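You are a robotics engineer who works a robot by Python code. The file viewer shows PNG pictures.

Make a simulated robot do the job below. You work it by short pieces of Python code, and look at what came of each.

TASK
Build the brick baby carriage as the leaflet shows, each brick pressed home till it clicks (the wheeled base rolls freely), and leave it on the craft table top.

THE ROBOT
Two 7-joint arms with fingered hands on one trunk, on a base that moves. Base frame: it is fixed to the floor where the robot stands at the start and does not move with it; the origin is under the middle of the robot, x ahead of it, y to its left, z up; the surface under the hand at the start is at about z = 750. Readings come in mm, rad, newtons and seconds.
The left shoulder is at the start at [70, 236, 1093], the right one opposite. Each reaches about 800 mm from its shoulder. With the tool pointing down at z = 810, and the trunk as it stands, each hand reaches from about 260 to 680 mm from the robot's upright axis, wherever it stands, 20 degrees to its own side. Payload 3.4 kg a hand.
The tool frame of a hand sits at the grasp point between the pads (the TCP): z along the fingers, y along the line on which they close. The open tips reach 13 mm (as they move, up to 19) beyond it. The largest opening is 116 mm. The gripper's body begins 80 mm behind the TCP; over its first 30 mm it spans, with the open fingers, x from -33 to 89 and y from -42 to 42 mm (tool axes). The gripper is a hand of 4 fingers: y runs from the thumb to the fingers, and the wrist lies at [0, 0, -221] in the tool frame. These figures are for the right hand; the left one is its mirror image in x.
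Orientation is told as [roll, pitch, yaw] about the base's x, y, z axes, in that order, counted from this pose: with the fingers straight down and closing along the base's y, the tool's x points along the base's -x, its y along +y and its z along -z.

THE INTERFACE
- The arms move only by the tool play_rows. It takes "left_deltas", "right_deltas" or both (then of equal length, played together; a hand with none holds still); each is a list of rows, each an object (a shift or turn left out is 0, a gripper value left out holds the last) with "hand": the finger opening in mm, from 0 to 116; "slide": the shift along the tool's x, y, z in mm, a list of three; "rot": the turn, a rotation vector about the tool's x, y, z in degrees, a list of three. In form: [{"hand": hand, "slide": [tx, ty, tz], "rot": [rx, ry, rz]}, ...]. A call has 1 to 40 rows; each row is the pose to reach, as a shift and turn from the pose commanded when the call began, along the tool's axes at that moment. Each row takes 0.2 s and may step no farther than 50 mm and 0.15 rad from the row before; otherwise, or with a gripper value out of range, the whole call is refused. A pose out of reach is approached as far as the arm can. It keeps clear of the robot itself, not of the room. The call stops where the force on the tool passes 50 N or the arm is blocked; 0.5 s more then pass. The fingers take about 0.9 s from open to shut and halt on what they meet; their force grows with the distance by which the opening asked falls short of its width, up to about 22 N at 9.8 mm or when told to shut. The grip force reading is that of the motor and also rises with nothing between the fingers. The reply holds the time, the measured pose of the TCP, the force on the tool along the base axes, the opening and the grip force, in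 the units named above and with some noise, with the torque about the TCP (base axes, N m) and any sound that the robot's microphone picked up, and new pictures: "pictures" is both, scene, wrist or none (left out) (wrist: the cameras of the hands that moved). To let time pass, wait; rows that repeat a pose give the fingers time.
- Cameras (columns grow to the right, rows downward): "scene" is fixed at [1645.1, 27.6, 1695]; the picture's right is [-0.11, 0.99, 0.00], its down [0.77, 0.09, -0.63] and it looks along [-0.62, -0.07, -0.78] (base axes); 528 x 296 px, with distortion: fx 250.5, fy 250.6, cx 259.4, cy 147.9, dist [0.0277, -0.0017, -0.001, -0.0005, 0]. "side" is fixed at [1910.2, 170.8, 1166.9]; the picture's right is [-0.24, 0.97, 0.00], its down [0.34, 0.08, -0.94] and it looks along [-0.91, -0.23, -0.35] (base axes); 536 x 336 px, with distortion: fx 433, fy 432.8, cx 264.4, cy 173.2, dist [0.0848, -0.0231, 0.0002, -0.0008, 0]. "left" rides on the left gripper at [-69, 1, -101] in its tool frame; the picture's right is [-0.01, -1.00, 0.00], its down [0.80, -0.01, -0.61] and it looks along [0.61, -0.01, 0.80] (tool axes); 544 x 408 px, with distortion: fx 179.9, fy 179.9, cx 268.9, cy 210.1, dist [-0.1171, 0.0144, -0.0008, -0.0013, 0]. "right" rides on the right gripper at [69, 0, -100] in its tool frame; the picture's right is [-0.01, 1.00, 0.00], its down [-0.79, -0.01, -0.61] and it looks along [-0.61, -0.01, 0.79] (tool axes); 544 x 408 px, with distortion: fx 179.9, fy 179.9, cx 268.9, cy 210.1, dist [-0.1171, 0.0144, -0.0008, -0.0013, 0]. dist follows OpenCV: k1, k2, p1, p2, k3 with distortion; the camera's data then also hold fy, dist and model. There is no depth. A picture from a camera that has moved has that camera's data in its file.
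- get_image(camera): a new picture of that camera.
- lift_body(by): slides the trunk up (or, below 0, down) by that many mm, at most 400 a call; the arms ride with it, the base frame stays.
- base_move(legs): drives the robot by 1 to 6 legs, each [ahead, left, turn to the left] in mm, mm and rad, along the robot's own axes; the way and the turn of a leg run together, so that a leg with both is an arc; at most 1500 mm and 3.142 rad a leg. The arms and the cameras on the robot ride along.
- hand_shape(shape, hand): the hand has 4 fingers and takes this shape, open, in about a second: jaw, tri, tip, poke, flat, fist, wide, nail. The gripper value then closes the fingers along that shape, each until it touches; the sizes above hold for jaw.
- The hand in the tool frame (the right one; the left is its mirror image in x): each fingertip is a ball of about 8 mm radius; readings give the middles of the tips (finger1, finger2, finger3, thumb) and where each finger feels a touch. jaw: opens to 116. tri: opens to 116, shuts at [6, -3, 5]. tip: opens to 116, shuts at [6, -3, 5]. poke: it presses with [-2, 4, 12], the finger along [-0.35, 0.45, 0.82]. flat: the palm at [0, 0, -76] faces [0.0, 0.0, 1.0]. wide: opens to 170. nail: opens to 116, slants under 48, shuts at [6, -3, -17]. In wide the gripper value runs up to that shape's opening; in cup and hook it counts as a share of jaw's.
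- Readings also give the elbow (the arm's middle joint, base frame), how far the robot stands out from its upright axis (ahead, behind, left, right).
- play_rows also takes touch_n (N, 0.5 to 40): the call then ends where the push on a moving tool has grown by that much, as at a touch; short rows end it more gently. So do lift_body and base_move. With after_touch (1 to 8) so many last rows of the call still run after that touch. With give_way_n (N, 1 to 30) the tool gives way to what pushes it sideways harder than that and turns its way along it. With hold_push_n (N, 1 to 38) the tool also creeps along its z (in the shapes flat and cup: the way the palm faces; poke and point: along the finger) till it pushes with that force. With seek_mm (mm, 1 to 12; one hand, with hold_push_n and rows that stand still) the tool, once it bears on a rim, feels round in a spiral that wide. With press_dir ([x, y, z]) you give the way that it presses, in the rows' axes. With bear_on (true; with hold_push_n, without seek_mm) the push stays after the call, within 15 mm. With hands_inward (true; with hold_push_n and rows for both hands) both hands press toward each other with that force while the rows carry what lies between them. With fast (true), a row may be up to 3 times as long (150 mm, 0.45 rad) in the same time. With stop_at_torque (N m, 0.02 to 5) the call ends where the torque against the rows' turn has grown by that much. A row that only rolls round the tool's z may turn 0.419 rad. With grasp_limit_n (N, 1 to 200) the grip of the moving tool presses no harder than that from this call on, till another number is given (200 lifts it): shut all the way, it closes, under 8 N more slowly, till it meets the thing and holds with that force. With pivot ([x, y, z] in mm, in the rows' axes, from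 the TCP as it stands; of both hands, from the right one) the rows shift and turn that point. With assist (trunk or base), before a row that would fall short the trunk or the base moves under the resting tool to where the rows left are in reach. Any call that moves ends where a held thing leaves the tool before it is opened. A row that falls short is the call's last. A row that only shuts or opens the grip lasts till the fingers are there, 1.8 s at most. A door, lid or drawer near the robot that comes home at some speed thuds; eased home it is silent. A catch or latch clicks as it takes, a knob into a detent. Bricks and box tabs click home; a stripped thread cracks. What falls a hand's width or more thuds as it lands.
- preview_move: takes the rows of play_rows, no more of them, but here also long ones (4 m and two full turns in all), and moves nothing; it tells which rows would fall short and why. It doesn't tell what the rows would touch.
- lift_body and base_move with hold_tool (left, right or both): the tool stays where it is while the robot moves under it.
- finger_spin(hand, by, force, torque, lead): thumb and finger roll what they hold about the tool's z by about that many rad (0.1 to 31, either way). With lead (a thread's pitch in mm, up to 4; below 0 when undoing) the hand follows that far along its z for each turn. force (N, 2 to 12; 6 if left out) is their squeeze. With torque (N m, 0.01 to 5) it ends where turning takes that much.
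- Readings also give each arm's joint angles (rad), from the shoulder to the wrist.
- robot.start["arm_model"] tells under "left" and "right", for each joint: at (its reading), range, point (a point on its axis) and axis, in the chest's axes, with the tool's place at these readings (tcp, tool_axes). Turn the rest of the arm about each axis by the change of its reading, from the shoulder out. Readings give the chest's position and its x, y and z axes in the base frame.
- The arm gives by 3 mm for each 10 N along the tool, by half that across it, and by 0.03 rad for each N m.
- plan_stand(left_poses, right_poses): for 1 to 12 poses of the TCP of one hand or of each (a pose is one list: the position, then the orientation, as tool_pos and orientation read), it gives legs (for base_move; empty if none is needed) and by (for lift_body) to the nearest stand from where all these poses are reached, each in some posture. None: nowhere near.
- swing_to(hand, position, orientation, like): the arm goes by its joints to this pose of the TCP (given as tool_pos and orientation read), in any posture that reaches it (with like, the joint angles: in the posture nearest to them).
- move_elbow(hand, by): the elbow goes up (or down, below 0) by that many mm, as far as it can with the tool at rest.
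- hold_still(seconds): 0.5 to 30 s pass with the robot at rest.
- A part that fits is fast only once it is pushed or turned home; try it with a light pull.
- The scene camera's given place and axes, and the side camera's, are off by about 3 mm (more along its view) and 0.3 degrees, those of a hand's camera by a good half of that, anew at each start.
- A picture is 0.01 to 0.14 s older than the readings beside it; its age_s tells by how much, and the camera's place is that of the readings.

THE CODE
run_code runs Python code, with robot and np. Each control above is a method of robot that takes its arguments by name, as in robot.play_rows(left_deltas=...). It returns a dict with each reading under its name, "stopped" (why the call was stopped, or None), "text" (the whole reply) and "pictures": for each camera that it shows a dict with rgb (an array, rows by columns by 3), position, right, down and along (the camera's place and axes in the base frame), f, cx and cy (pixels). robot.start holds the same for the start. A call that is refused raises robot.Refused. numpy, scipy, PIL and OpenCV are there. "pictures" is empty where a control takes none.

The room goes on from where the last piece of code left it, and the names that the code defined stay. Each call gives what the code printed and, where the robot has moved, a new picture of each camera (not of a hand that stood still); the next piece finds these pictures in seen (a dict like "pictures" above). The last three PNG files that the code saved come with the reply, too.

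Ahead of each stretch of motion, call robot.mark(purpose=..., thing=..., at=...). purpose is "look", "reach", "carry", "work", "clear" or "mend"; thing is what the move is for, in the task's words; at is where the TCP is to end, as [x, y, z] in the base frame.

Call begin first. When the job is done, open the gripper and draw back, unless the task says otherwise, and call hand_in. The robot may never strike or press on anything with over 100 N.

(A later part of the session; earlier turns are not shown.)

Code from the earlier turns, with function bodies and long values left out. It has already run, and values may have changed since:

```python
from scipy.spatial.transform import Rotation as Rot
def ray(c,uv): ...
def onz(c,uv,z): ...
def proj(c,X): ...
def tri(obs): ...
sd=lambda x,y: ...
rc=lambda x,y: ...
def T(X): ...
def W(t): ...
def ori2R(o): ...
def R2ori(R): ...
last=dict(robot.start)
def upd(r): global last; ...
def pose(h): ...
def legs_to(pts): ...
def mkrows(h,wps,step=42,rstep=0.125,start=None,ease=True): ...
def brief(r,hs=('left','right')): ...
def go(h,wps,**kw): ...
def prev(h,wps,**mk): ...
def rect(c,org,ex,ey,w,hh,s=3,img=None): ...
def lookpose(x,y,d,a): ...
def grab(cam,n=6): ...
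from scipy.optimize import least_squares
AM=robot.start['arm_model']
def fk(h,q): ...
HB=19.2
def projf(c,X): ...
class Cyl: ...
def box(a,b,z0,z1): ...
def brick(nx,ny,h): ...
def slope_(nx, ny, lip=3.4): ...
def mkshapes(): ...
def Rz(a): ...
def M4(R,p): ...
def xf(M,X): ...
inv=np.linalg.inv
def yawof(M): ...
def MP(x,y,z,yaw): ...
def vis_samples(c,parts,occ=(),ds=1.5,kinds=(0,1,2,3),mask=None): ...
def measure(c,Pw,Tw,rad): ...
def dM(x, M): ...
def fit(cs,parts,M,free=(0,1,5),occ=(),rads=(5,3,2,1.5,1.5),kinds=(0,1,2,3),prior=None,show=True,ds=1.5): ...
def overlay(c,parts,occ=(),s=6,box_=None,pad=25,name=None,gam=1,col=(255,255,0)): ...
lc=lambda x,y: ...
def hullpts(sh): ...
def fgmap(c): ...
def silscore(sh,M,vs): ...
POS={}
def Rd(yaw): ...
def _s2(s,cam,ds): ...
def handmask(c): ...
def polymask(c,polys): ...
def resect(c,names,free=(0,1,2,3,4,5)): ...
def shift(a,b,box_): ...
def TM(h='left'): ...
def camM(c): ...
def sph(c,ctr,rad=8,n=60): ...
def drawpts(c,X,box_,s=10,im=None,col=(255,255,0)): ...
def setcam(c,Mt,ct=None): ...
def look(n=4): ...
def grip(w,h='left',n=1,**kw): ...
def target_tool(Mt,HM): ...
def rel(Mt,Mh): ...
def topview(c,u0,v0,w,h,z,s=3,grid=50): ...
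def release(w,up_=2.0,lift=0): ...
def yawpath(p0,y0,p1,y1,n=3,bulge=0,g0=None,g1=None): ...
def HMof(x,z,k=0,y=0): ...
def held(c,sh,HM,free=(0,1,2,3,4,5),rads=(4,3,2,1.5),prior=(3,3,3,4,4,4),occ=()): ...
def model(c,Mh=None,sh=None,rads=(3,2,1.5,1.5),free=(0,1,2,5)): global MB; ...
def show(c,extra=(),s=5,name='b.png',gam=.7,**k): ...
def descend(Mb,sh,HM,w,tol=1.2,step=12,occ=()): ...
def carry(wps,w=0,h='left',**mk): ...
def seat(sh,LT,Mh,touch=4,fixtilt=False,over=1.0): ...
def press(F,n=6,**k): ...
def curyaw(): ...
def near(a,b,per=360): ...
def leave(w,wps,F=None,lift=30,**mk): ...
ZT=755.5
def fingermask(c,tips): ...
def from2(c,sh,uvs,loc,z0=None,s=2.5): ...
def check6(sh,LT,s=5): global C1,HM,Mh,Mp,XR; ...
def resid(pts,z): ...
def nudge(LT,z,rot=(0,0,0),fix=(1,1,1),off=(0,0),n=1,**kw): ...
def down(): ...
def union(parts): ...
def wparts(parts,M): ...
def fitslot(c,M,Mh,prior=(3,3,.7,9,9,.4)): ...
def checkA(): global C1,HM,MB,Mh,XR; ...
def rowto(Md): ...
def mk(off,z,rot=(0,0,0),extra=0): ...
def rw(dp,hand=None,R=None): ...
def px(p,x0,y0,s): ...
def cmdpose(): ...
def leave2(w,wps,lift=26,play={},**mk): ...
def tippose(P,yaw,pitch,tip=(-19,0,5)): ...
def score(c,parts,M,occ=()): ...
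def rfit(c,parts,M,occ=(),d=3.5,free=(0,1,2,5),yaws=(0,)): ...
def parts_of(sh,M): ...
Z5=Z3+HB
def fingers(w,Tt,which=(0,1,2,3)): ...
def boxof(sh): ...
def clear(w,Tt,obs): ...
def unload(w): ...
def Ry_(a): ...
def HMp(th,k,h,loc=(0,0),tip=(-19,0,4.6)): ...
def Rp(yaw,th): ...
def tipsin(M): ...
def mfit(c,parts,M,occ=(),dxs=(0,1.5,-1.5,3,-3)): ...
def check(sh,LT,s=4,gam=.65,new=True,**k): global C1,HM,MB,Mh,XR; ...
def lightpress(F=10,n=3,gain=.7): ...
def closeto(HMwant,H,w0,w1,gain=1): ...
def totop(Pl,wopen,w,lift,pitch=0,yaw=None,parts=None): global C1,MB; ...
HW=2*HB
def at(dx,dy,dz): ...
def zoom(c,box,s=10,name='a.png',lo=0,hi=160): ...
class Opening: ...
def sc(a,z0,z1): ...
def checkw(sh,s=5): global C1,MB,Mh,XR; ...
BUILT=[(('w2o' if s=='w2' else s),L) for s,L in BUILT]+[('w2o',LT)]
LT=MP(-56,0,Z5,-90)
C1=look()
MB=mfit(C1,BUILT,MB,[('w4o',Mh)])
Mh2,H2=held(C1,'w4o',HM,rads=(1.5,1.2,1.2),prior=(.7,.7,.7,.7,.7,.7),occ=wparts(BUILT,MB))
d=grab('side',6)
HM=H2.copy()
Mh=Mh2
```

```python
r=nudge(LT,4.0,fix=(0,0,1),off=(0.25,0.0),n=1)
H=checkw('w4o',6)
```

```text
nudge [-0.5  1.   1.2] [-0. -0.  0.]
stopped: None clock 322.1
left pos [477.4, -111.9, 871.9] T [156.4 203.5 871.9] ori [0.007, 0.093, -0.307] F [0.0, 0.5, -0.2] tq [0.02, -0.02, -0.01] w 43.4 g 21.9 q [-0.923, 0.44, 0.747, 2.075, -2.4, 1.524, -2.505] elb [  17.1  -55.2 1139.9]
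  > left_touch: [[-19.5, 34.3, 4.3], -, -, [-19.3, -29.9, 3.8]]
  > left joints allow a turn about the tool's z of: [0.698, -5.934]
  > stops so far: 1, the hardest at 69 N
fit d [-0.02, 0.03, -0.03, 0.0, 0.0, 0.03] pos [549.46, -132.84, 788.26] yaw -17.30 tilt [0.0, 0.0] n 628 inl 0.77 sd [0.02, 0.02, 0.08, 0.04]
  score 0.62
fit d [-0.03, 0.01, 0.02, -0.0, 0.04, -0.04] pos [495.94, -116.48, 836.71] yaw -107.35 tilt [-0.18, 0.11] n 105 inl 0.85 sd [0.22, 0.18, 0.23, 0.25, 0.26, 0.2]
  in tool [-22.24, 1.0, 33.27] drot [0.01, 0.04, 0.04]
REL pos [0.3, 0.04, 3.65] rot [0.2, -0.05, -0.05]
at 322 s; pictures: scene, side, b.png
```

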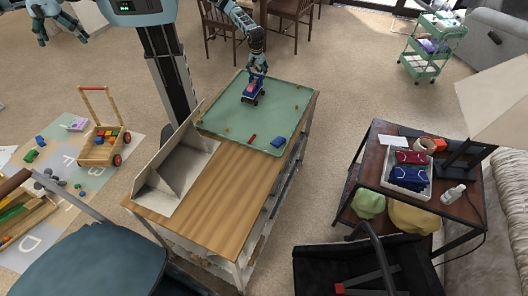

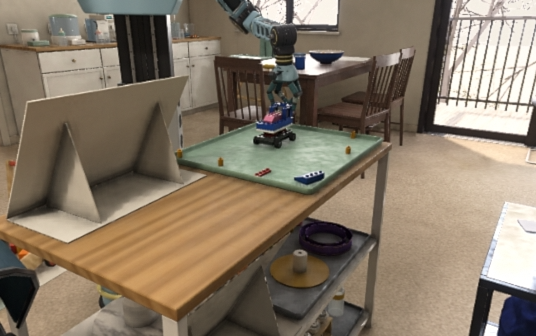

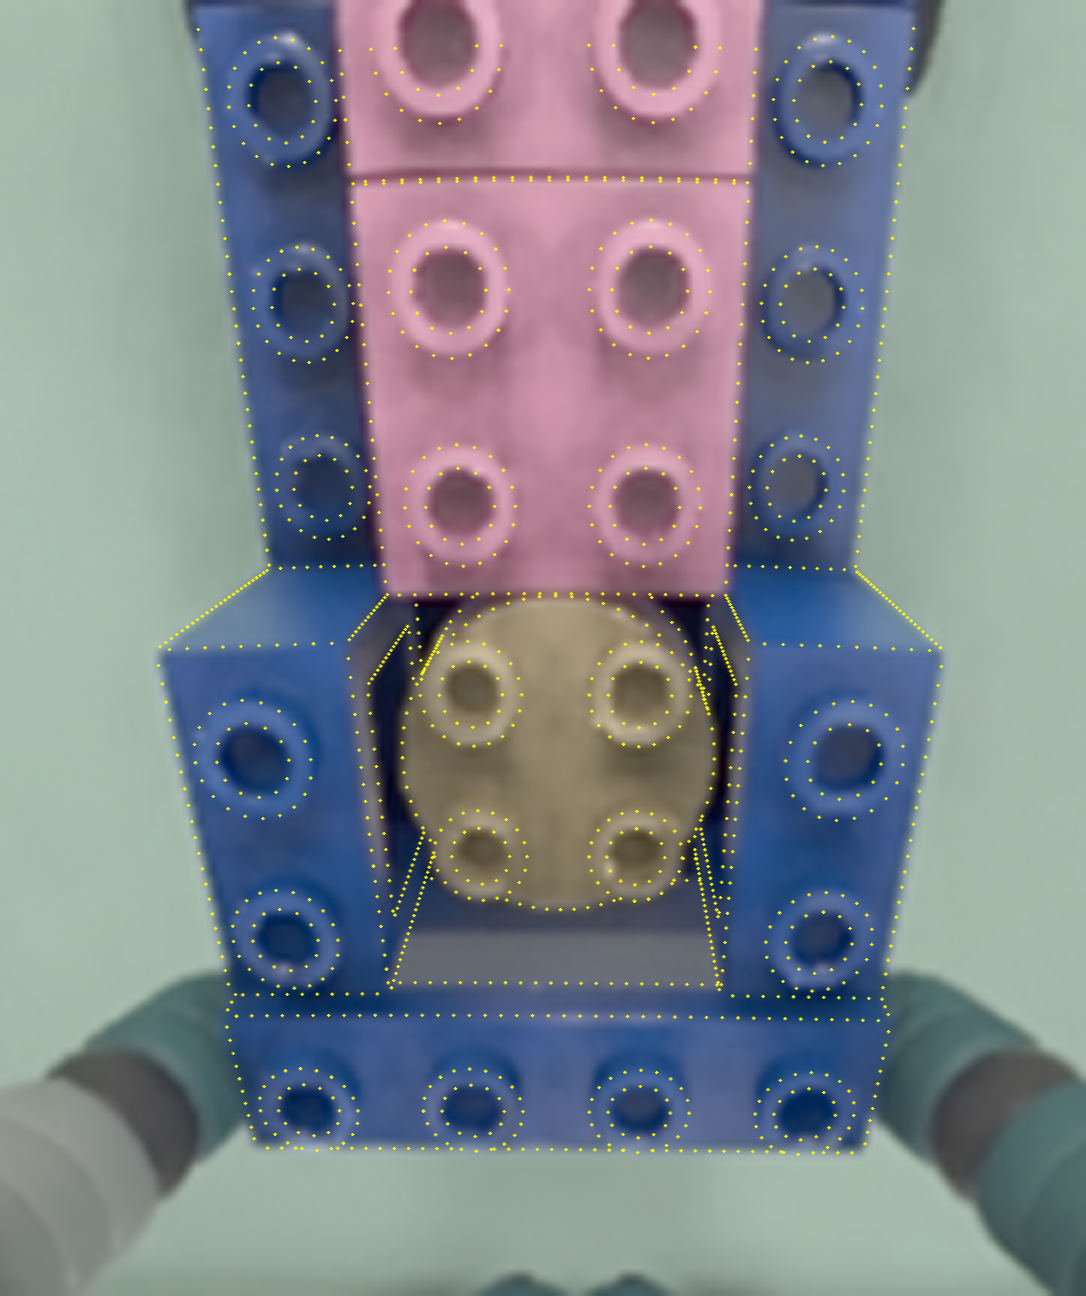

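```python
r=nudge(LT,1.6,fix=(0,0,1),off=(0.1,0.04),n=2)
H=checkw('w4o',6)
```

```text
nudge [-0.2  0.2  2. ] [ 0.   0.  -0.1]
stopped: None clock 323.1
left pos [476.8, -111.6, 869.0] T [155.7 203.6 869. ] ori [0.009, 0.093, -0.307] F [-0.3, -0.5, 1.1] tq [-0.03, -0.04, 0.02] w 43.4 g 22.3 q [-0.923, 0.44, 0.747, 2.072, -2.4, 1.52, -2.506] elb [  17.1  -55.2 1139.9]
  > left_touch: [[-19.0, 33.8, 4.9], -, -, [-18.6, -29.7, 4.0]]
  > left joints allow a turn about the tool's z of: [0.698, -5.934]
  > stops so far: 1, the hardest at 69 N
fit d [-0.02, 0.04, -0.08, 0.0, 0.0, 0.02] pos [549.13, -132.92, 786.22] yaw -17.20 tilt [0.0, 0.0] n 640 inl 0.75 sd [0.02, 0.02, 0.08, 0.04]
  score 0.62
fit d [-0.08, 0.03, 0.06, 0.08, 0.0, 0.03] pos [495.31, -116.09, 833.85] yaw -107.30 tilt [-0.25, -0.08] n 105 inl 0.80 sd [0.22, 0.19, 0.23, 0.25, 0.26, 0.21]
  in tool [-22.19, 1.01, 33.24] drot [-0.08, 0.03, -0.04]
REL pos [-0.16, -0.38, 2.84] rot [0.21, 0.15, -0.09]
at 323 s; pictures: scene, side, b.png
```

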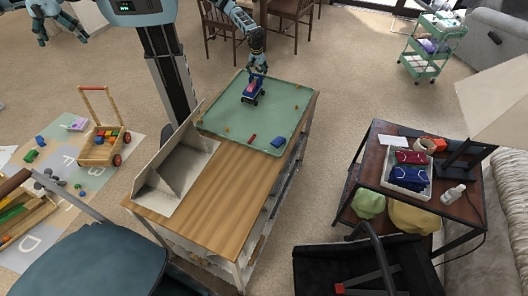

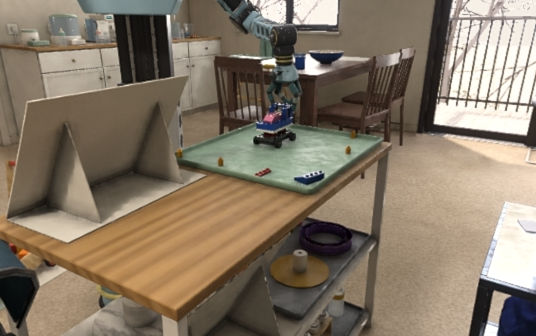

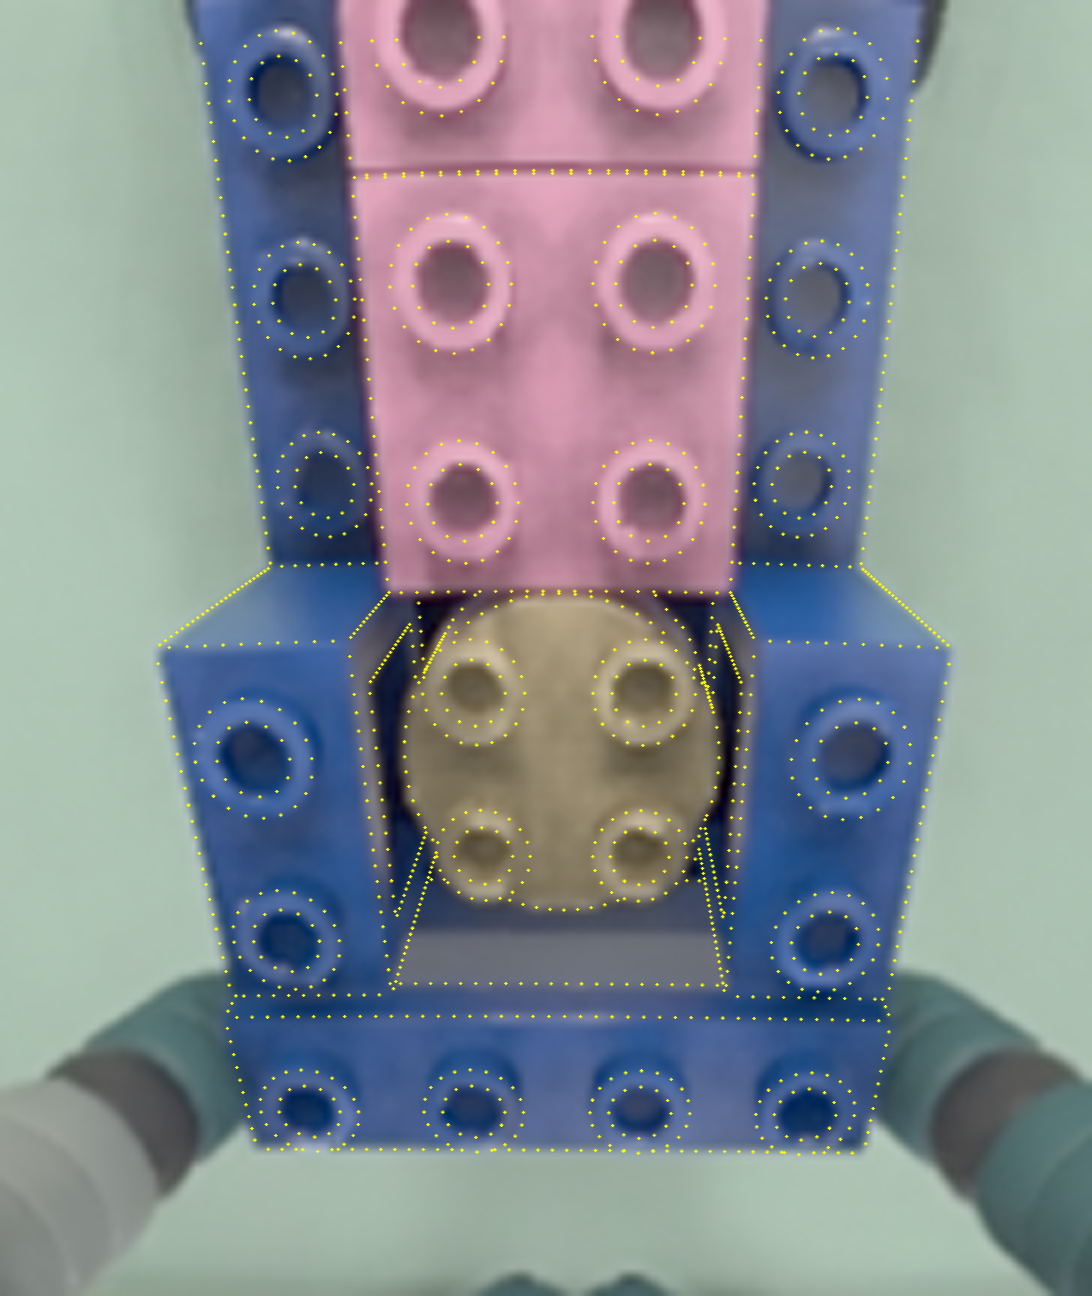

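```python
MB[2,3]=787.3
yw=yawof(MB)
pt,Rt=tippose(xf(MB,np.array([-56.3,0,Z5+HW+4.5+2.8+9+3.5])),yw,4.2,tip=(19,0,5))
robot.mark(purpose='work',thing='long blue window brick',at=[float(x) for x in pt-[0,0,6]])
pm,Rm=pose('left')
print(pm,pt)
r=leave2(76,[(pm+(pt-pm)*[.3,.3,1]+[0,0,3],Rt,58),(pt+[0,0,2],Rt,32),(pt,Rt,32)],lift=24,step=12)
C1=look()
ALL=BUILT+[('w4o',LT@MP(0,0,2.8,0))]
MB=mfit(C1,BUILT,MB,[('w4o',MB@LT@MP(0,0,2.8,0))])
Mw=fit(C1,'w4o',MB@LT@MP(0,0,2.8,0),free=(0,1,2,3,4,5),rads=(2,1.5,1.2),prior=(1,1,1,1,1,1),occ=wparts(BUILT,MB));rel(MB@LT,Mw)
overlay(C1,wparts(BUILT,MB)+[('w4o',Mw)],s=6,name='b.png',gam=.6)
print(tipsin(MB))
```

```text
[ 476.8 -111.6  869. ] [ 513.8 -122.   893.9]
stopped: None clock 326.3
left pos [514.8, -121.7, 895.3] T [195.  205.9 895.3] ori [-0.006, 0.077, -0.298] F [-1.0, -0.3, 0.7] tq [0.02, 0.02, -0.01] w 27.1 g 0.2 q [-0.855, 0.494, 0.726, 2.138, -2.37, 1.634, -2.4] elb [  26.1  -33.2 1134. ]
  > left joints allow a turn about the tool's z of: [0.698, -5.934]
  > stops so far: 1, the hardest at 69 N
fit d [-0.04, 0.01, 0.02, 0.0, 0.0, 0.03] pos [549.35, -133.22, 787.45] yaw -17.21 tilt [0.0, 0.0] n 723 inl 0.73 sd [0.03, 0.02, 0.1, 0.04]
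  score 0.63
fit d [-0.36, 0.32, 0.14, -0.04, -0.43, 0.09] pos [495.5, -116.33, 835.19] yaw -107.13 tilt [-0.43, 0.04] n 87 inl 0.63 sd [0.34, 0.25, 0.34, 0.35, 0.39, 0.34]
REL pos [-0.2, -0.44, 2.94] rot [0.42, 0.09, 0.09]
[[-17.8  15.6 104.5]
 [-56.2  15.3 106.8]
 [-55.8 -13.3 107.3]
 [-18.1 -17.4 103.7]]
at 326 s; pictures: scene, left, side, b.png
```

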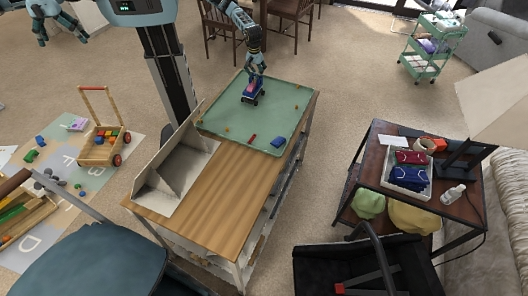

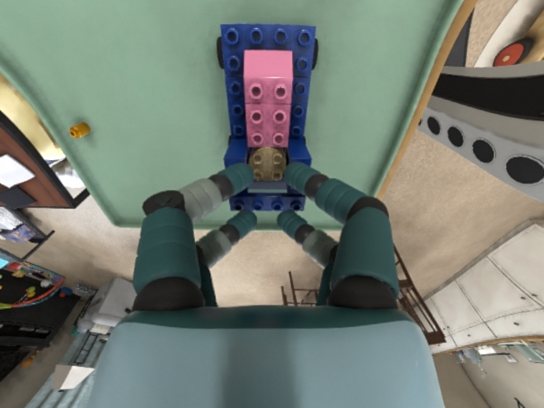

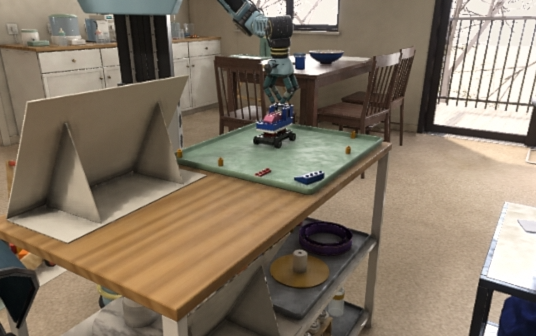

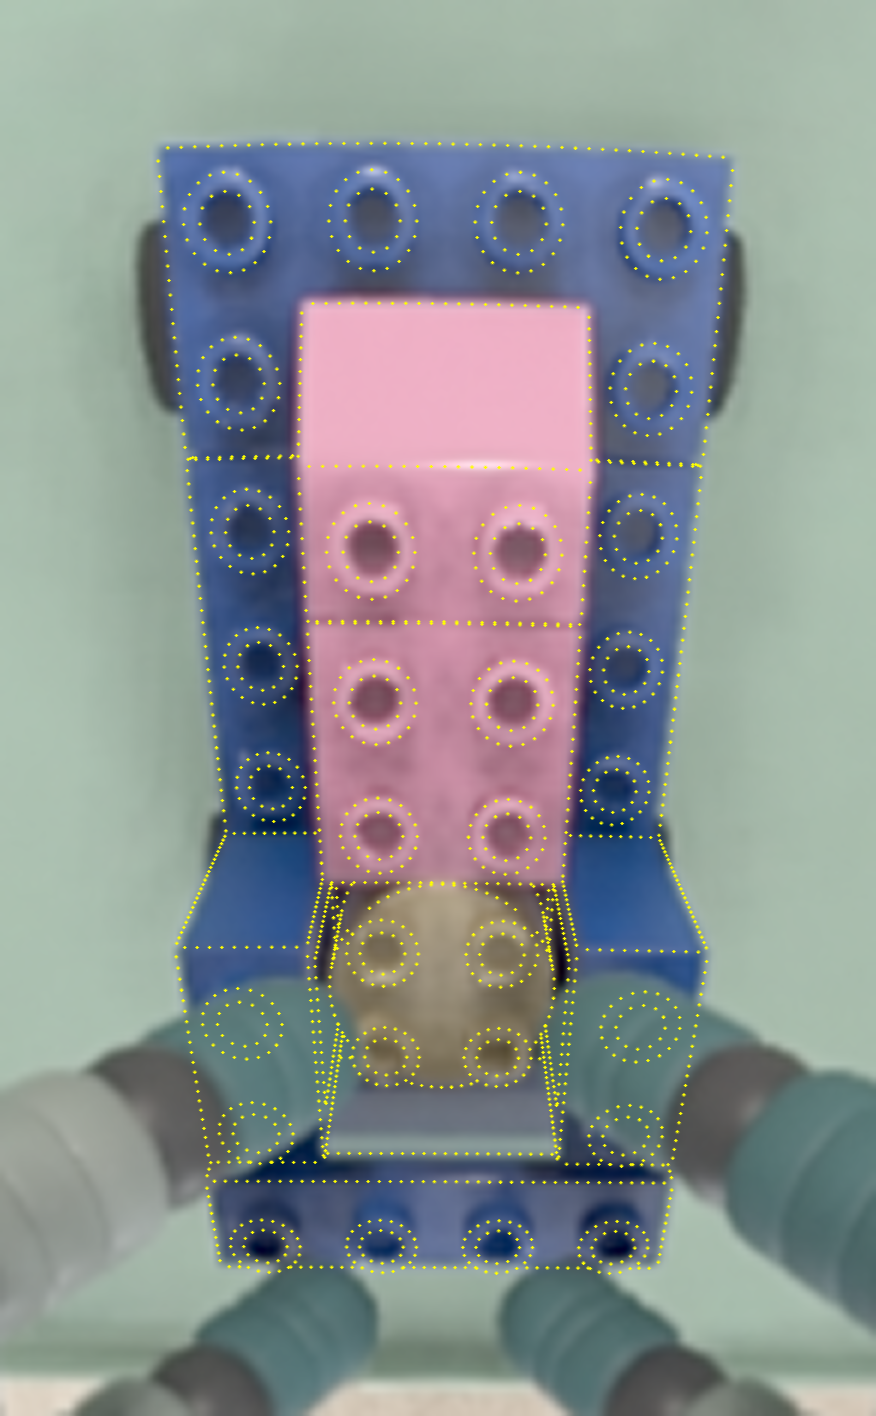

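```python
r=robot.get_image(camera='left');print(r['text']);print(r.keys())
```

```text
taken
dict_keys(['stopped', 'text', 'taken', 'pictures'])
at 326 s; pictures: none, as the robot has not moved
```

```python
R=pose('left')[1];d=MB[:3,:3]@np.array([-0.4,0,-2.5]);sl=(R.T@d).tolist()
r=upd(robot.play_rows(left_deltas=[{'hand':36.,'slide':sl}]*2));brief(r,('left',));print(r['left_fingertips'])
C1=look();MB=mfit(C1,BUILT,MB,[('w4o',MB@LT@MP(0,0,2.8,0))]);print(tipsin(MB))
```

```text
stopped: None clock 326.9
left pos [513.3, -121.3, 893.0] T [193.4 205.9 893. ] ori [-0.006, 0.077, -0.298] F [0.1, -0.7, -0.4] tq [-0.01, -0.03, 0.01] w 36.5 g 0.1 q [-0.853, 0.494, 0.721, 2.129, -2.374, 1.627, -2.403] elb [  29.7  -35.5 1133.5]
  > left joints allow a turn about the tool's z of: [0.698, -5.934]
  > stops so far: 1, the hardest at 69 N
[[-19.5, 24.8, 4.4], [18.9, 24.9, 4.2], [18.9, -24.8, 3.7], [-18.9, -25.8, 3.5]]
fit d [-0.05, 0.02, 0.06, 0.0, 0.0, 0.0] pos [548.01, -133.33, 787.83] yaw -17.28 tilt [0.0, 0.0] n 823 inl 0.73 sd [0.03, 0.02, 0.1, 0.03]
  score 0.62
[[-17.7  26.   99.1]
 [-56.   26.  102.3]
 [-55.7 -23.7 103.1]
 [-18.  -24.6 100.4]]
at 327 s; pictures: scene, left, side
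```

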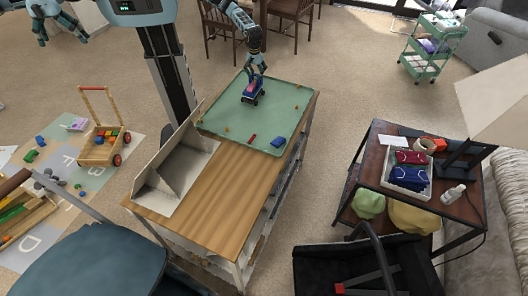

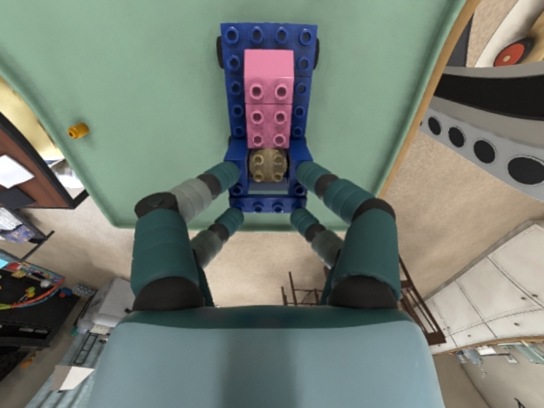

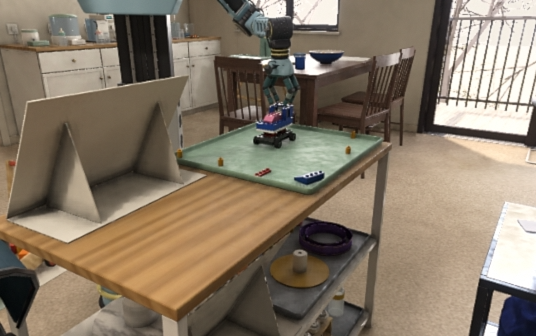

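```python
def prow(dpitch=0,d=(0,0,0),piv=(19,0,13),droll=0):
    R=pose('left')[1];Q=Rot.from_rotvec([droll,dpitch,0],degrees=True);pv=np.array(piv,float)
    return {'slide':[float(x) for x in R.T@(MB[:3,:3]@np.array(d,float))+pv-Q.apply(pv)],'rot':[float(droll),float(dpitch),0.]}
r=upd(robot.play_rows(left_deltas=[prow(0,(0,-.7,0))]*4,hold_push_n=12,press_dir=down()));brief(r,('left',));print(r['left_fingertips'])
def checktop(sh,LT,z=2.):
    global C1,MB,Mw
    C1=look();MB=mfit(C1,BUILT,MB,[(sh,MB@LT@MP(0,0,z,0))])
    MB6=fit(C1,BUILT,MB,free=(0,1,2,3,4,5),rads=(2,1.5,1.5),occ=[(sh,MB@LT@MP(0,0,z,0))])
    Mw=fit(C1,sh,MB6@LT@MP(0,0,z,0),free=(0,1,2,3,4,5),rads=(2,1.5,1.2),prior=(.5,.5,2,1,1,1),occ=wparts(BUILT,MB6));rel(MB6@LT,Mw)
    overlay(C1,wparts(BUILT,MB6)+[(sh,Mw)],s=6,name='b.png',gam=.6);print(tipsin(MB6))
checktop('w4o',LT,2.5)
```

```text
stopped: None clock 328.1
left pos [515.0, -122.2, 890.3] T [195.3 205.5 890.3] ori [0.003, 0.081, -0.298] F [0.8, 1.3, 11.4] tq [0.11, 0.09, -0.01] w 37.5 g 0.0 q [-0.857, 0.494, 0.709, 2.126, -2.388, 1.611, -2.398] elb [  26.8  -34.5 1133.8]
  > left_mean force: [0.46, 1.0, 10.48]
  > left_touch: [[-15.6, 27.3, 12.5], [15.9, 27.6, 12.7], [16.7, -28.5, 12.5], -]
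  > right_mean force: [0.03, 0.3, -0.05]
  > left joints allow a turn about the tool's z of: [0.698, -5.76]
  > stops so far: 1, the hardest at 69 N
[[-19.6, 26.2, 3.7], [18.9, 25.6, 4.4], [18.9, -24.8, 3.7], [-18.9, -25.8, 3.5]]
fit d [-0.03, 0.02, 0.01, 0.0, 0.0, -0.0] pos [549.68, -133.04, 788.04] yaw -17.29 tilt [0.0, 0.0] n 876 inl 0.69 sd [0.02, 0.02, 0.09, 0.03]
  score 0.60
fit d [0.49, 0.59, -0.19, 0.56, -0.57, -0.15] pos [550.17, -132.45, 787.84] yaw -17.44 tilt [-0.57, -0.56] n 819 inl 0.74 sd [0.11, 0.11, 0.11, 0.11, 0.12, 0.04]
fit d [-0.05, 0.05, -0.24, -0.08, -0.32, 0.11] pos [496.22, -116.09, 834.53] yaw -107.32 tilt [-0.9, -0.49] n 81 inl 0.70 sd [0.22, 0.19, 0.31, 0.3, 0.34, 0.34]
REL pos [-0.03, -0.06, 2.26] rot [0.33, 0.03, 0.12]
[[-16.9  26.8  97.1]
 [-55.3  26.   99.7]
 [-54.9 -24.4 100.9]
 [-17.3 -25.2  97.8]]
at 328 s; pictures: scene, left, side, b.png
```

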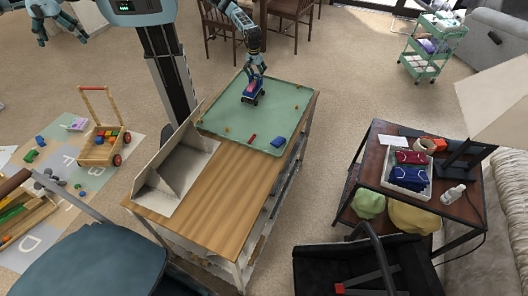

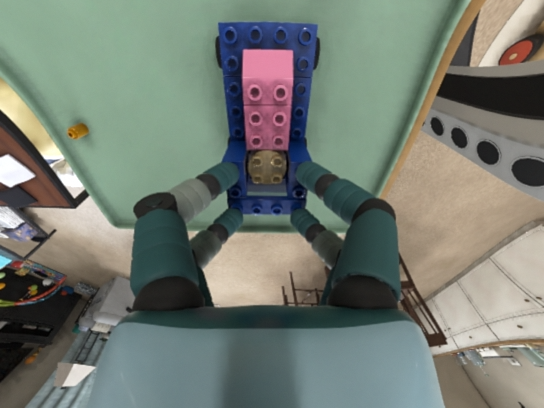

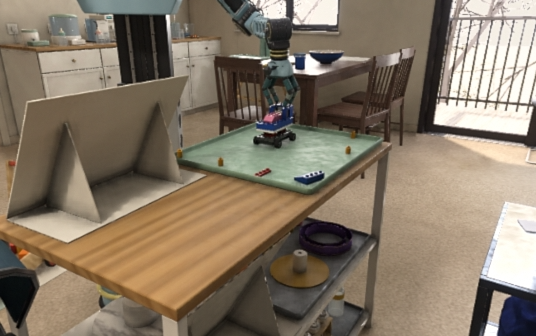

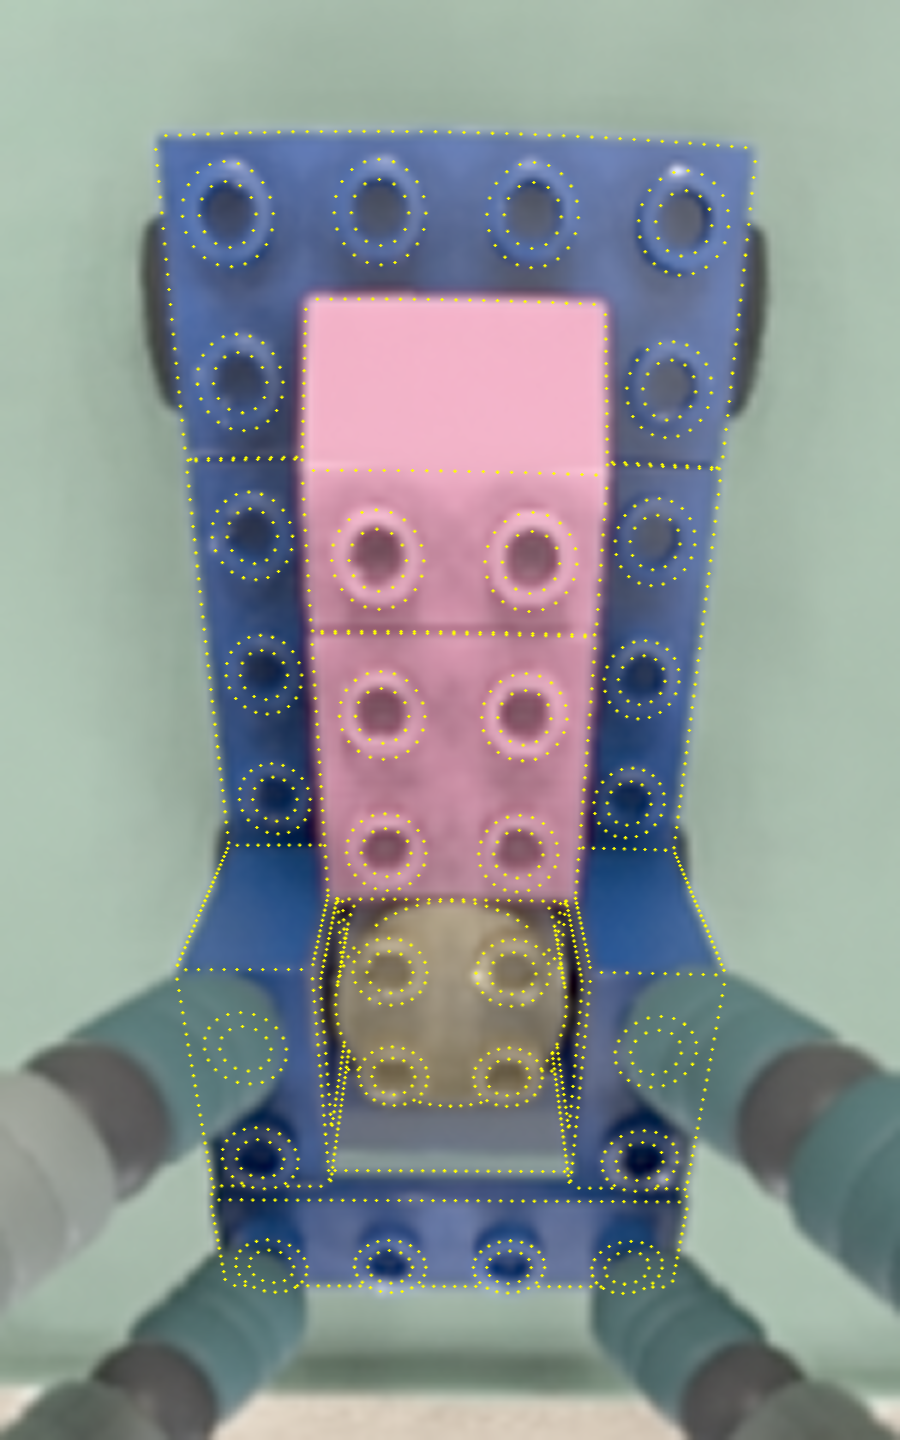

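```python
pv=(0,0,12.5)
rows=[prow(0,piv=pv,droll=-.3),prow(-.4,piv=pv,droll=-.4)]+[prow(-.4-4.6*k/7,piv=pv,droll=-.4) for k in range(1,8)]+[prow(-5.0,piv=pv,droll=-.4)]
r=upd(robot.play_rows(left_deltas=rows,hold_push_n=30,press_dir=down()));brief(r,('left',));print(r['left_fingertips'])
def fline():
    F=np.array(last['left_force']);tq=np.array(last['left_wrist_torque'])*1000;Rb=MB[:3,:3];F=Rb.T@F;tq=Rb.T@tq;p=xf(inv(MB),pose('left')[0])
    print('F carriage',np.round(F,1),'line at TCP height x %.1f y %.1f'%(p[0]-tq[1]/F[2],p[1]+tq[0]/F[2]))
checktop('w4o',LT,.5);fline()
```

```text
stopped: None clock 330.5
left pos [514.6, -123.6, 888.7] T [195.4 204.1 888.7] ori [0.013, -0.008, -0.301] F [0.0, 0.2, 29.0] tq [0.11, 0.15, 0.05] w 35.7 g 0.1 q [-0.885, 0.449, 0.759, 2.112, -2.318, 1.534, -2.475] elb [  22.7  -48.7 1134.3]
  > left_touch: [[-13.7, 28.5, 14.1], [18.4, 27.9, 13.8], [18.8, -26.8, 13.1], [-13.7, -27.8, 12.7]]
  > left joints allow a turn about the tool's z of: [0.698, -5.934]
  > heard: click
  > stops so far: 1, the hardest at 69 N
[[-18.9, 25.9, 4.7], [18.5, 25.7, 5.1], [18.9, -24.8, 3.7], [-18.1, -25.6, 4.3]]
fit d [-0.05, 0.01, 0.01, 0.0, 0.0, 0.02] pos [550.56, -134.52, 787.67] yaw -17.25 tilt [0.0, 0.0] n 906 inl 0.69 sd [0.03, 0.02, 0.1, 0.03]
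  score 0.59
fit d [0.53, 0.3, -0.29, 0.27, -0.63, -0.09] pos [551.08, -134.21, 787.38] yaw -17.34 tilt [-0.63, -0.27] n 857 inl 0.73 sd [0.1, 0.1, 0.12, 0.1, 0.11, 0.04]
fit d [-0.07, -0.0, -0.81, -0.0, -0.17, -0.08] pos [497.07, -117.73, 831.35] yaw -107.42 tilt [-0.8, -0.26] n 73 inl 0.74 sd [0.22, 0.19, 0.37, 0.31, 0.36, 0.38]
REL pos [0.03, -0.07, -0.31] rot [0.16, 0.05, -0.08]
[[-18.2  26.   97.1]
 [-55.6  25.7  96.7]
 [-55.9 -24.8  97.9]
 [-18.9 -25.5  97.2]]
F carriage [-0.1  0.2 29. ] line at TCP height x -43.6 y 1.8
at 331 s; pictures: scene, left, side, b.png
```

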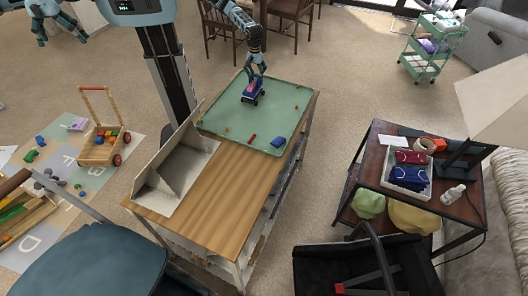

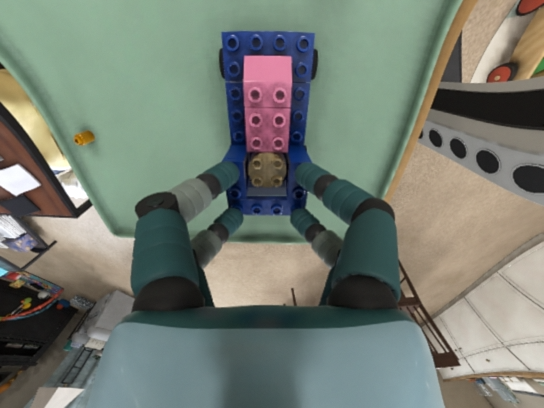

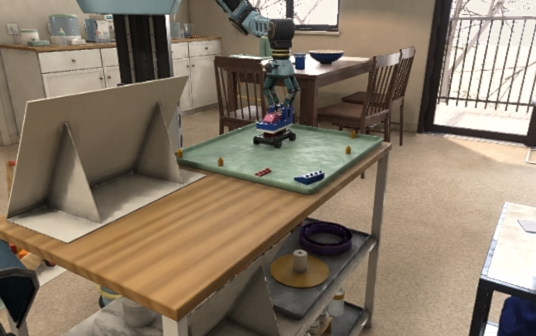

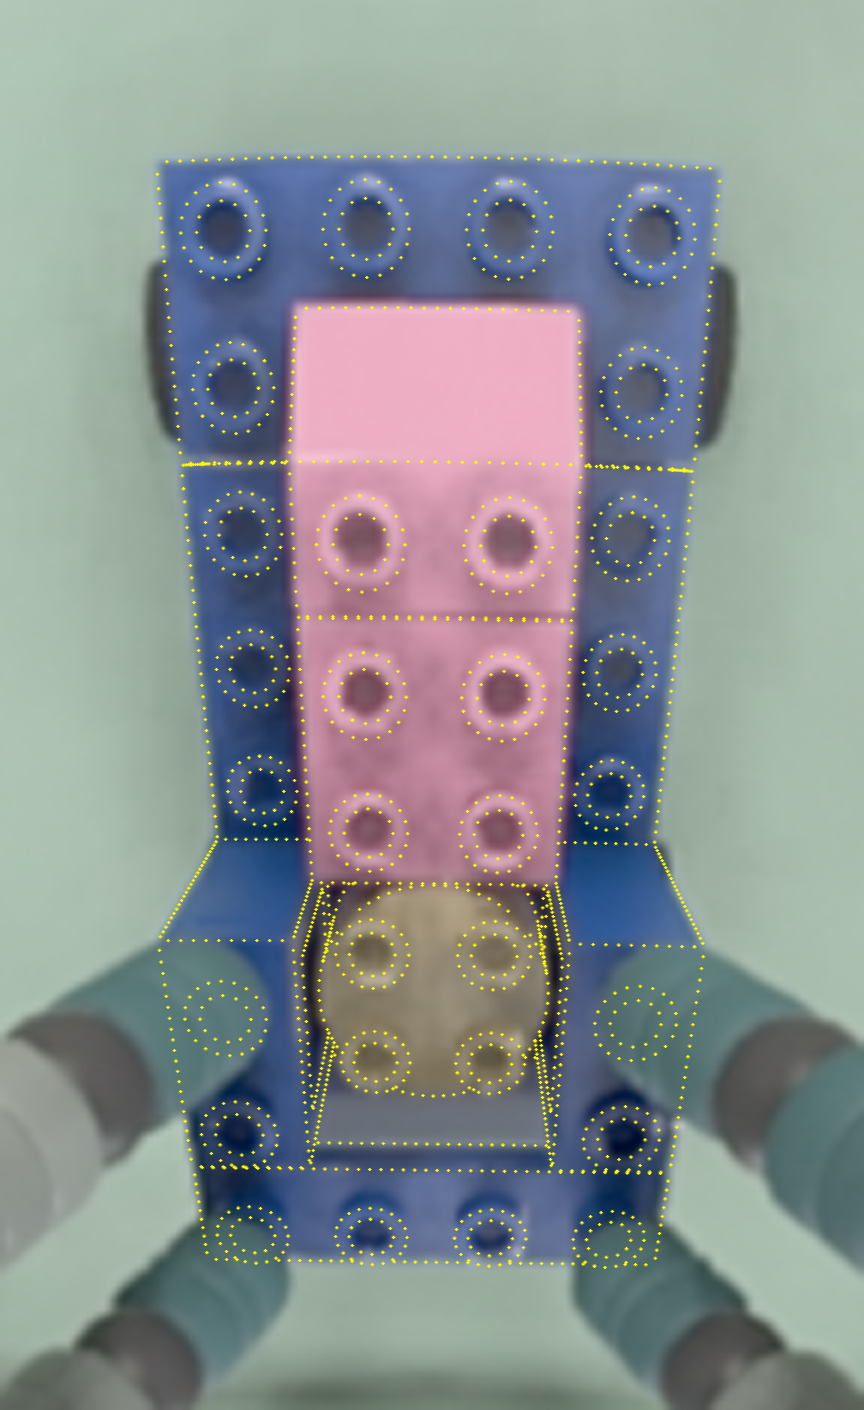

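```python
BUILT.append(('w4o',LT.copy()))
print({k:(np.round(T(v[:3,3]),0).tolist(),round(yawof(v),1)) if np.ndim(v)==2 else v for k,v in POS.items()})
for j in robot.start['arm_model']['left']['joints'] if 'joints' in robot.start['arm_model']['left'] else robot.start['arm_model']['left'].items(): print(j)
```

```text
{'blueA': ([123.0, 83.0, 754.0], np.float64(14.1)), 'win2A': ([90.0, 136.0, 756.0], np.float64(153.5)), 'redA': ([65.0, 206.0, 754.0], np.float64(-20.0)), 'pinkslope': ([114.0, 305.0, 754.0], np.float64(-1.4)), 'yelA': ([40.0, 406.0, 756.0], np.float64(0.0)), 'whiteA': ([102.0, 412.0, 754.0], np.float64(2.0)), 'win4': ([248.0, 53.0, 756.0], np.float64(-25.7)), 'tan': ([378.0, 93.0, 754.0], np.float64(32.3)), 'redB': ([531.0, 144.0, 754.0], np.float64(-81.3)), 'yelB': ([518.0, 46.0, 754.0], np.float64(92.3)), 'yelC': ([512.0, 196.0, 756.0], np.float64(0.0)), 'whiteB': ([377.0, 234.0, 756.0], np.float64(12.0)), 'blueB': ([474.0, 257.0, 756.0], np.float64(48.3)), 'pink': ([432.0, 324.0, 755.0], np.float64(98.4)), 'redplate': ([509.0, 334.0, 756.0], np.float64(-22.4)), 'blueC': ([342.0, 377.0, 754.0], np.float64(115.7)), 'blueD': ([276.0, 464.0, 755.0], np.float64(7.8)), 'win2B': ([344.0, 483.0, 756.0], np.float64(-21.1)), 'yelD': ([210.0, 457.0, 756.0], np.float64(0.0)), 'slope': ([477.0, 458.0, 756.0], np.float64(-126.3)), 'pink_n': ([432.0, 324.0, 755.0], np.float64(98.4)), 'redplate_n': ([499.0, 333.0, 750.0], np.float64(158.9)), 'base_n': ([230.0, 205.0, 790.0], np.float64(-16.1))}
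('at', [1.4104, 0.60807, -1.05523, 1.99002, -1.5214, 2.00975, -0.21241])
('range', [[-1.15192, 2.96706], [-0.40143, 2.56563], [-2.56563, 2.56563], [0.03491, 2.51327], [-2.86234, 2.86234], [-2.00713, 2.00713], [-3.00197, 3.00197]])
('point', [[67.2, 169.7, 0.2], [67.2, 236.6, 0.2], [133.7, 283.5, -10.5], [305.2, 372.4, -23.5], [351.4, 293.1, 19.3], [390.5, 110.5, 107.3], [390.7, 110.5, 52.3]])
('axis', [[0.0, -1.0, 0.0005], [0.1572, 0.0005, 0.9876], [-0.8106, -0.5712, 0.1293], [0.1413, -0.405, -0.9033], [-0.1892, 0.8846, -0.4262], [0.9775, 0.2109, 0.0038], [-0.004, 0.0005, 1.0]])
('slides', [False, False, False, False, False, False, False])
('tcp', [391.4, 110.4, -114.1])
('tool_axes', [[-1.0, -0.0001, -0.004], [0.0, 1.0, -0.0005], [0.004, -0.0005, -1.0]])
at 331 s; pictures: none, as the robot has not moved
```

```python
def PZ(p,R): return [float(x) for x in p]+[float(x) for x in R2ori(R)]
Ms=POS['slope'].copy();Ms[2,3]=ZT
HMs=HMp(9,180,12.5,loc=(-17,0),tip=(-18.6,0,4.7))
LTs=MP(-40,0,Z5+HW,180)
ps,Rs=target_tool(Ms,HMs);pp,Rp_=target_tool(MB@LTs,HMs)
print(T(ps),R2ori(Rs),T(pp),R2ori(Rp_))
def stand_(ps):
    r=robot.plan_stand(left_poses=ps);print(r['text'].replace('\n',' | '))
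stand_([PZ(ps,Rs),PZ(ps+[0,0,45],Rs)])
stand_([PZ(ps,Rs),PZ(ps+[0,0,45],Rs),PZ(pp,Rp_),PZ(pp+[0,0,20],Rp_)])
ptop,Rtop=tippose(xf(MB,np.array([-20,0,Z5+HW+HB+4.5+9])),yawof(MB),-21)
stand_([PZ(ps,Rs),PZ(ps+[0,0,45],Rs),PZ(pp,Rp_),PZ(pp+[0,0,20],Rp_),PZ(ptop,Rtop)])
for nm in ('yelA','yelD','yelB','yelC'):
    p,R=tippose(POS[nm][:3,3]*[1,1,0]+[0,0,ZT+14],163,5);print(nm,end=' ');stand_([PZ(p,R),PZ(p+[0,0,40],R)])
```

```text
[476.3 457.2 775.6] [0.  0.2 0.9] [192.3 204.3 890.9] [ 0.   0.2 -0.3]
legs: None | by: None
legs: [[225.0, -150.0, 0.0]] | by: -300.0
legs: [[225.0, -150.0, 0.0]] | by: -300.0
yelA legs: [[-75.0, 75.0, 0.0]] | by: -300.0
yelD legs: [[-75.0, 75.0, 0.0], [0.0, 0.0, -0.262]] | by: -300.0
yelB legs: [] | by: 0.0
yelC legs: [] | by: -100.0
at 331 s; pictures: scene, side
```

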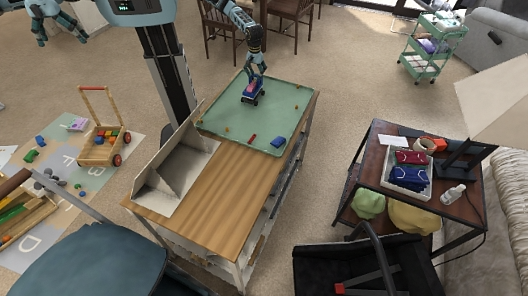

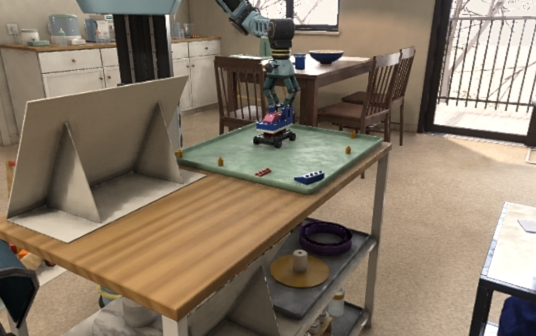

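```python
RG=np.array(AM['left']['range'])
def chest(u,v,phi,z):
    X=W([u,v,0]);return M4(Rz(np.radians(phi-18.3)),[X[0],X[1],z])
def ik(p,R,Ch,q0=None,tries=8,elb=None):
    Ci=inv(Ch);pl=xf(Ci,np.array(p));Rl=Ci[:3,:3]@R;rng=np.random.default_rng(0);out=[]
    for t in range(tries):
        qs=np.array(last['left_joint angles'] if q0 is None else q0,float) if t==0 else rng.uniform(RG[:,0],RG[:,1])
        qs=np.clip(qs,RG[:,0]+.06,RG[:,1]-.06)
        def res(q):
            a,B,pts=fk('left',q);return np.r_[a-pl,200*Rot.from_matrix(B@Rl.T).as_rotvec(),.3*(q-qs)]
        s=least_squares(res,qs,bounds=(RG[:,0]+.05,RG[:,1]-.05),max_nfev=60);e=np.linalg.norm(s.fun[:6])
        out.append((round(e,1),np.round(s.x,2).tolist(),np.round(T(xf(Ch,fk('left',s.x)[2][3]))).tolist()))
        if e<.5 and t==0: break
    return sorted(out)[0] if out[0][0]>=.5 else out[0]
print(last['chest position'],T(np.array(last['chest position'])),last['robot x, y, heading'])
for u,phi,z in ((321,34.9,1100),(421,34.9,1050),(471,34.9,1100),(521,34.9,1100),(521,34.9,1050),(590,34.9,1003)):
    Ch=chest(u,-298,phi,z);print('stand',u,phi,z,'shoulder',np.round(T(xf(Ch,np.array([67.2,236.6,0])))))
    print('  slope',ik(ps,Rs,Ch,tries=3));print('  hover',ik(ps+[0,0,45],Rs,Ch,tries=3));print('  seat',ik(pp,Rp_,Ch,tries=3));print('  top',ik(ptop,Rtop,Ch,tries=3))
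```

```text
[476.4, -643.2, 1303.9] [ 322.3 -301.2 1303.9] [476.7, -639.6, 0.289]
stand 321 34.9 1100 shoulder [ 241.  -66. 1100.]
  slope (np.float64(24.8), [1.25, 0.56, -0.24, 0.2, -2.72, 1.55, -1.43], [350.0, 182.0, 1052.0])
  hover (np.float64(20.7), [1.35, 0.6, -0.6, 0.2, -2.41, 1.62, -1.41], [352.0, 185.0, 1073.0])
  seat (np.float64(0.0), [1.27, 2.33, -1.37, 2.37, -1.52, 1.55, -2.1], [-14.0, 23.0, 1154.0])
  top (np.float64(0.0), [-0.85, 0.49, 1.47, 2.27, -1.59, 1.96, -2.46], [15.0, -36.0, 946.0])
stand 421 34.9 1050 shoulder [ 341.  -66. 1050.]
  slope (np.float64(0.0), [1.17, 0.73, -0.07, 0.39, -2.81, 1.81, -1.57], [401.0, 198.0, 997.0])
  hover (np.float64(0.0), [1.22, 0.75, -0.09, 0.47, -2.81, 1.92, -1.56], [398.0, 200.0, 1008.0])
  seat (np.float64(0.0), [2.45, 0.06, 1.61, 2.26, -2.38, -0.86, -1.05], [456.0, 71.0, 1259.0])
  top (np.float64(0.0), [2.73, 0.38, 1.4, 2.02, -2.39, -1.25, -1.24], [344.0, 92.0, 1276.0])
stand 471 34.9 1100 shoulder [ 391.  -66. 1100.]
  slope (np.float64(0.0), [0.94, 0.78, 0.09, 0.49, -2.81, 1.76, -1.64], [421.0, 193.0, 1011.0])
  hover (np.float64(0.0), [0.95, 0.82, 0.07, 0.62, -2.77, 1.89, -1.61], [414.0, 195.0, 1015.0])
  seat (np.float64(0.0), [1.3, 0.34, 1.52, 2.19, 1.69, 1.67, 1.62], [520.0, 168.0, 1036.0])
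  top (np.float64(0.5), [-1.09, 0.41, 1.7, 1.89, -1.53, 1.96, -2.95], [138.0, -78.0, 992.0])
stand 521 34.9 1100 shoulder [ 441.  -66. 1100.]
  slope (np.float64(0.0), [0.79, 0.84, 0.24, 0.61, -2.81, 1.81, -1.7], [441.0, 189.0, 995.0])
  hover (np.float64(0.0), [0.81, 0.87, 0.24, 0.71, -2.81, 1.94, -1.69], [437.0, 192.0, 1002.0])
  seat (np.float64(0.0), [2.52, 0.47, 1.5, 2.07, -2.29, -0.73, -1.31], [463.0, 133.0, 1289.0])
  top (np.float64(0.0), [-0.39, 2.36, -1.9, 1.71, 0.84, 1.32, 1.72], [367.0, 141.0, 1266.0])
stand 521 34.9 1050 shoulder [ 441.  -66. 1050.]
  slope (np.float64(0.0), [0.8, 0.94, 0.08, 0.72, -2.62, 1.92, -1.63], [425.0, 194.0, 959.0])
  hover (np.float64(0.0), [0.91, 1.08, -0.24, 0.76, -2.32, 1.96, -1.54], [406.0, 200.0, 989.0])
  seat (np.float64(0.0), [1.83, 0.49, 1.37, 2.05, 1.33, 1.38, 1.56], [531.0, 186.0, 1114.0])
  top (np.float64(0.0), [-0.49, 2.42, -1.97, 1.69, 0.87, 1.49, 1.71], [391.0, 143.0, 1222.0])
stand 590 34.9 1003 shoulder [ 510.  -66. 1003.]
  slope (np.float64(0.0), [0.71, 1.19, -0.06, 0.77, -2.3, 1.96, -1.66], [439.0, 193.0, 943.0])
  hover (np.float64(0.0), [-0.91, 1.79, 0.78, 0.76, -1.37, 1.72, -1.57], [420.0, 193.0, 1035.0])
  seat (np.float64(0.0), [1.78, 0.79, 1.2, 1.79, 1.38, 1.59, 1.5], [526.0, 205.0, 1050.0])
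  top (np.float64(0.0), [-0.45, 2.2, -2.25, 1.33, 0.98, 1.77, 1.68], [413.0, 153.0, 1140.0])
at 331 s; pictures: none, as the robot has not moved
```

```python
HMs=HMp(1.5,180,12.2,loc=(-5,0),tip=(-18.6,0,4.7))
ps,Rs=target_tool(Ms,HMs);pp,Rp_=target_tool(MB@LTs,HMs)
print(T(ps))
Ch=chest(322,-299,34.9,1063)
print(ik(ps,Rs,Ch,q0=[1,.6,0,.7,-2.6,1.7,-1.5],tries=1),ik(ps+[0,0,45],Rs,Ch,q0=[1,.6,0,.7,-2.6,1.7,-1.5],tries=1))
pm,Rm=pose('left')
mid=W([395,350,890.])
robot.mark(purpose='clear',thing='long blue window brick',at=[float(x) for x in pm+[0,0,22]])
r=leave2(50,[(pm+(mid-pm)*.4*[1,1,0]+[0,0,32],Rd(12),66),(mid,Rd(45),78)],lift=18)
```

```text
[472.3 445.  772.9]
(np.float64(0.0), [1.09, 0.6, -0.13, 0.55, -2.76, 1.72, -1.37], [332.0, 181.0, 984.0]) (np.float64(0.0), [1.14, 0.62, -0.13, 0.62, -2.76, 1.83, -1.36], [331.0, 185.0, 996.0])
stopped: None clock 333.8
left pos [751.5, -44.1, 891.5] T [395.4 353.9 891.5] ori [-0.011, 0.007, 0.791] F [-0.4, -0.2, 0.4] tq [-0.02, -0.02, 0.0] w 79.0 g 0.1 q [0.19, 0.731, 0.068, 1.374, -2.429, 1.658, -1.251] elb [ 190.3  125.8 1110.4]
  > left joints allow a turn about the tool's z of: [1.92, -4.538]
  > heard: pop, pop, pop, pop
  > stops so far: 1, the hardest at 69 N
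at 334 s; pictures: scene, right, left, side
```

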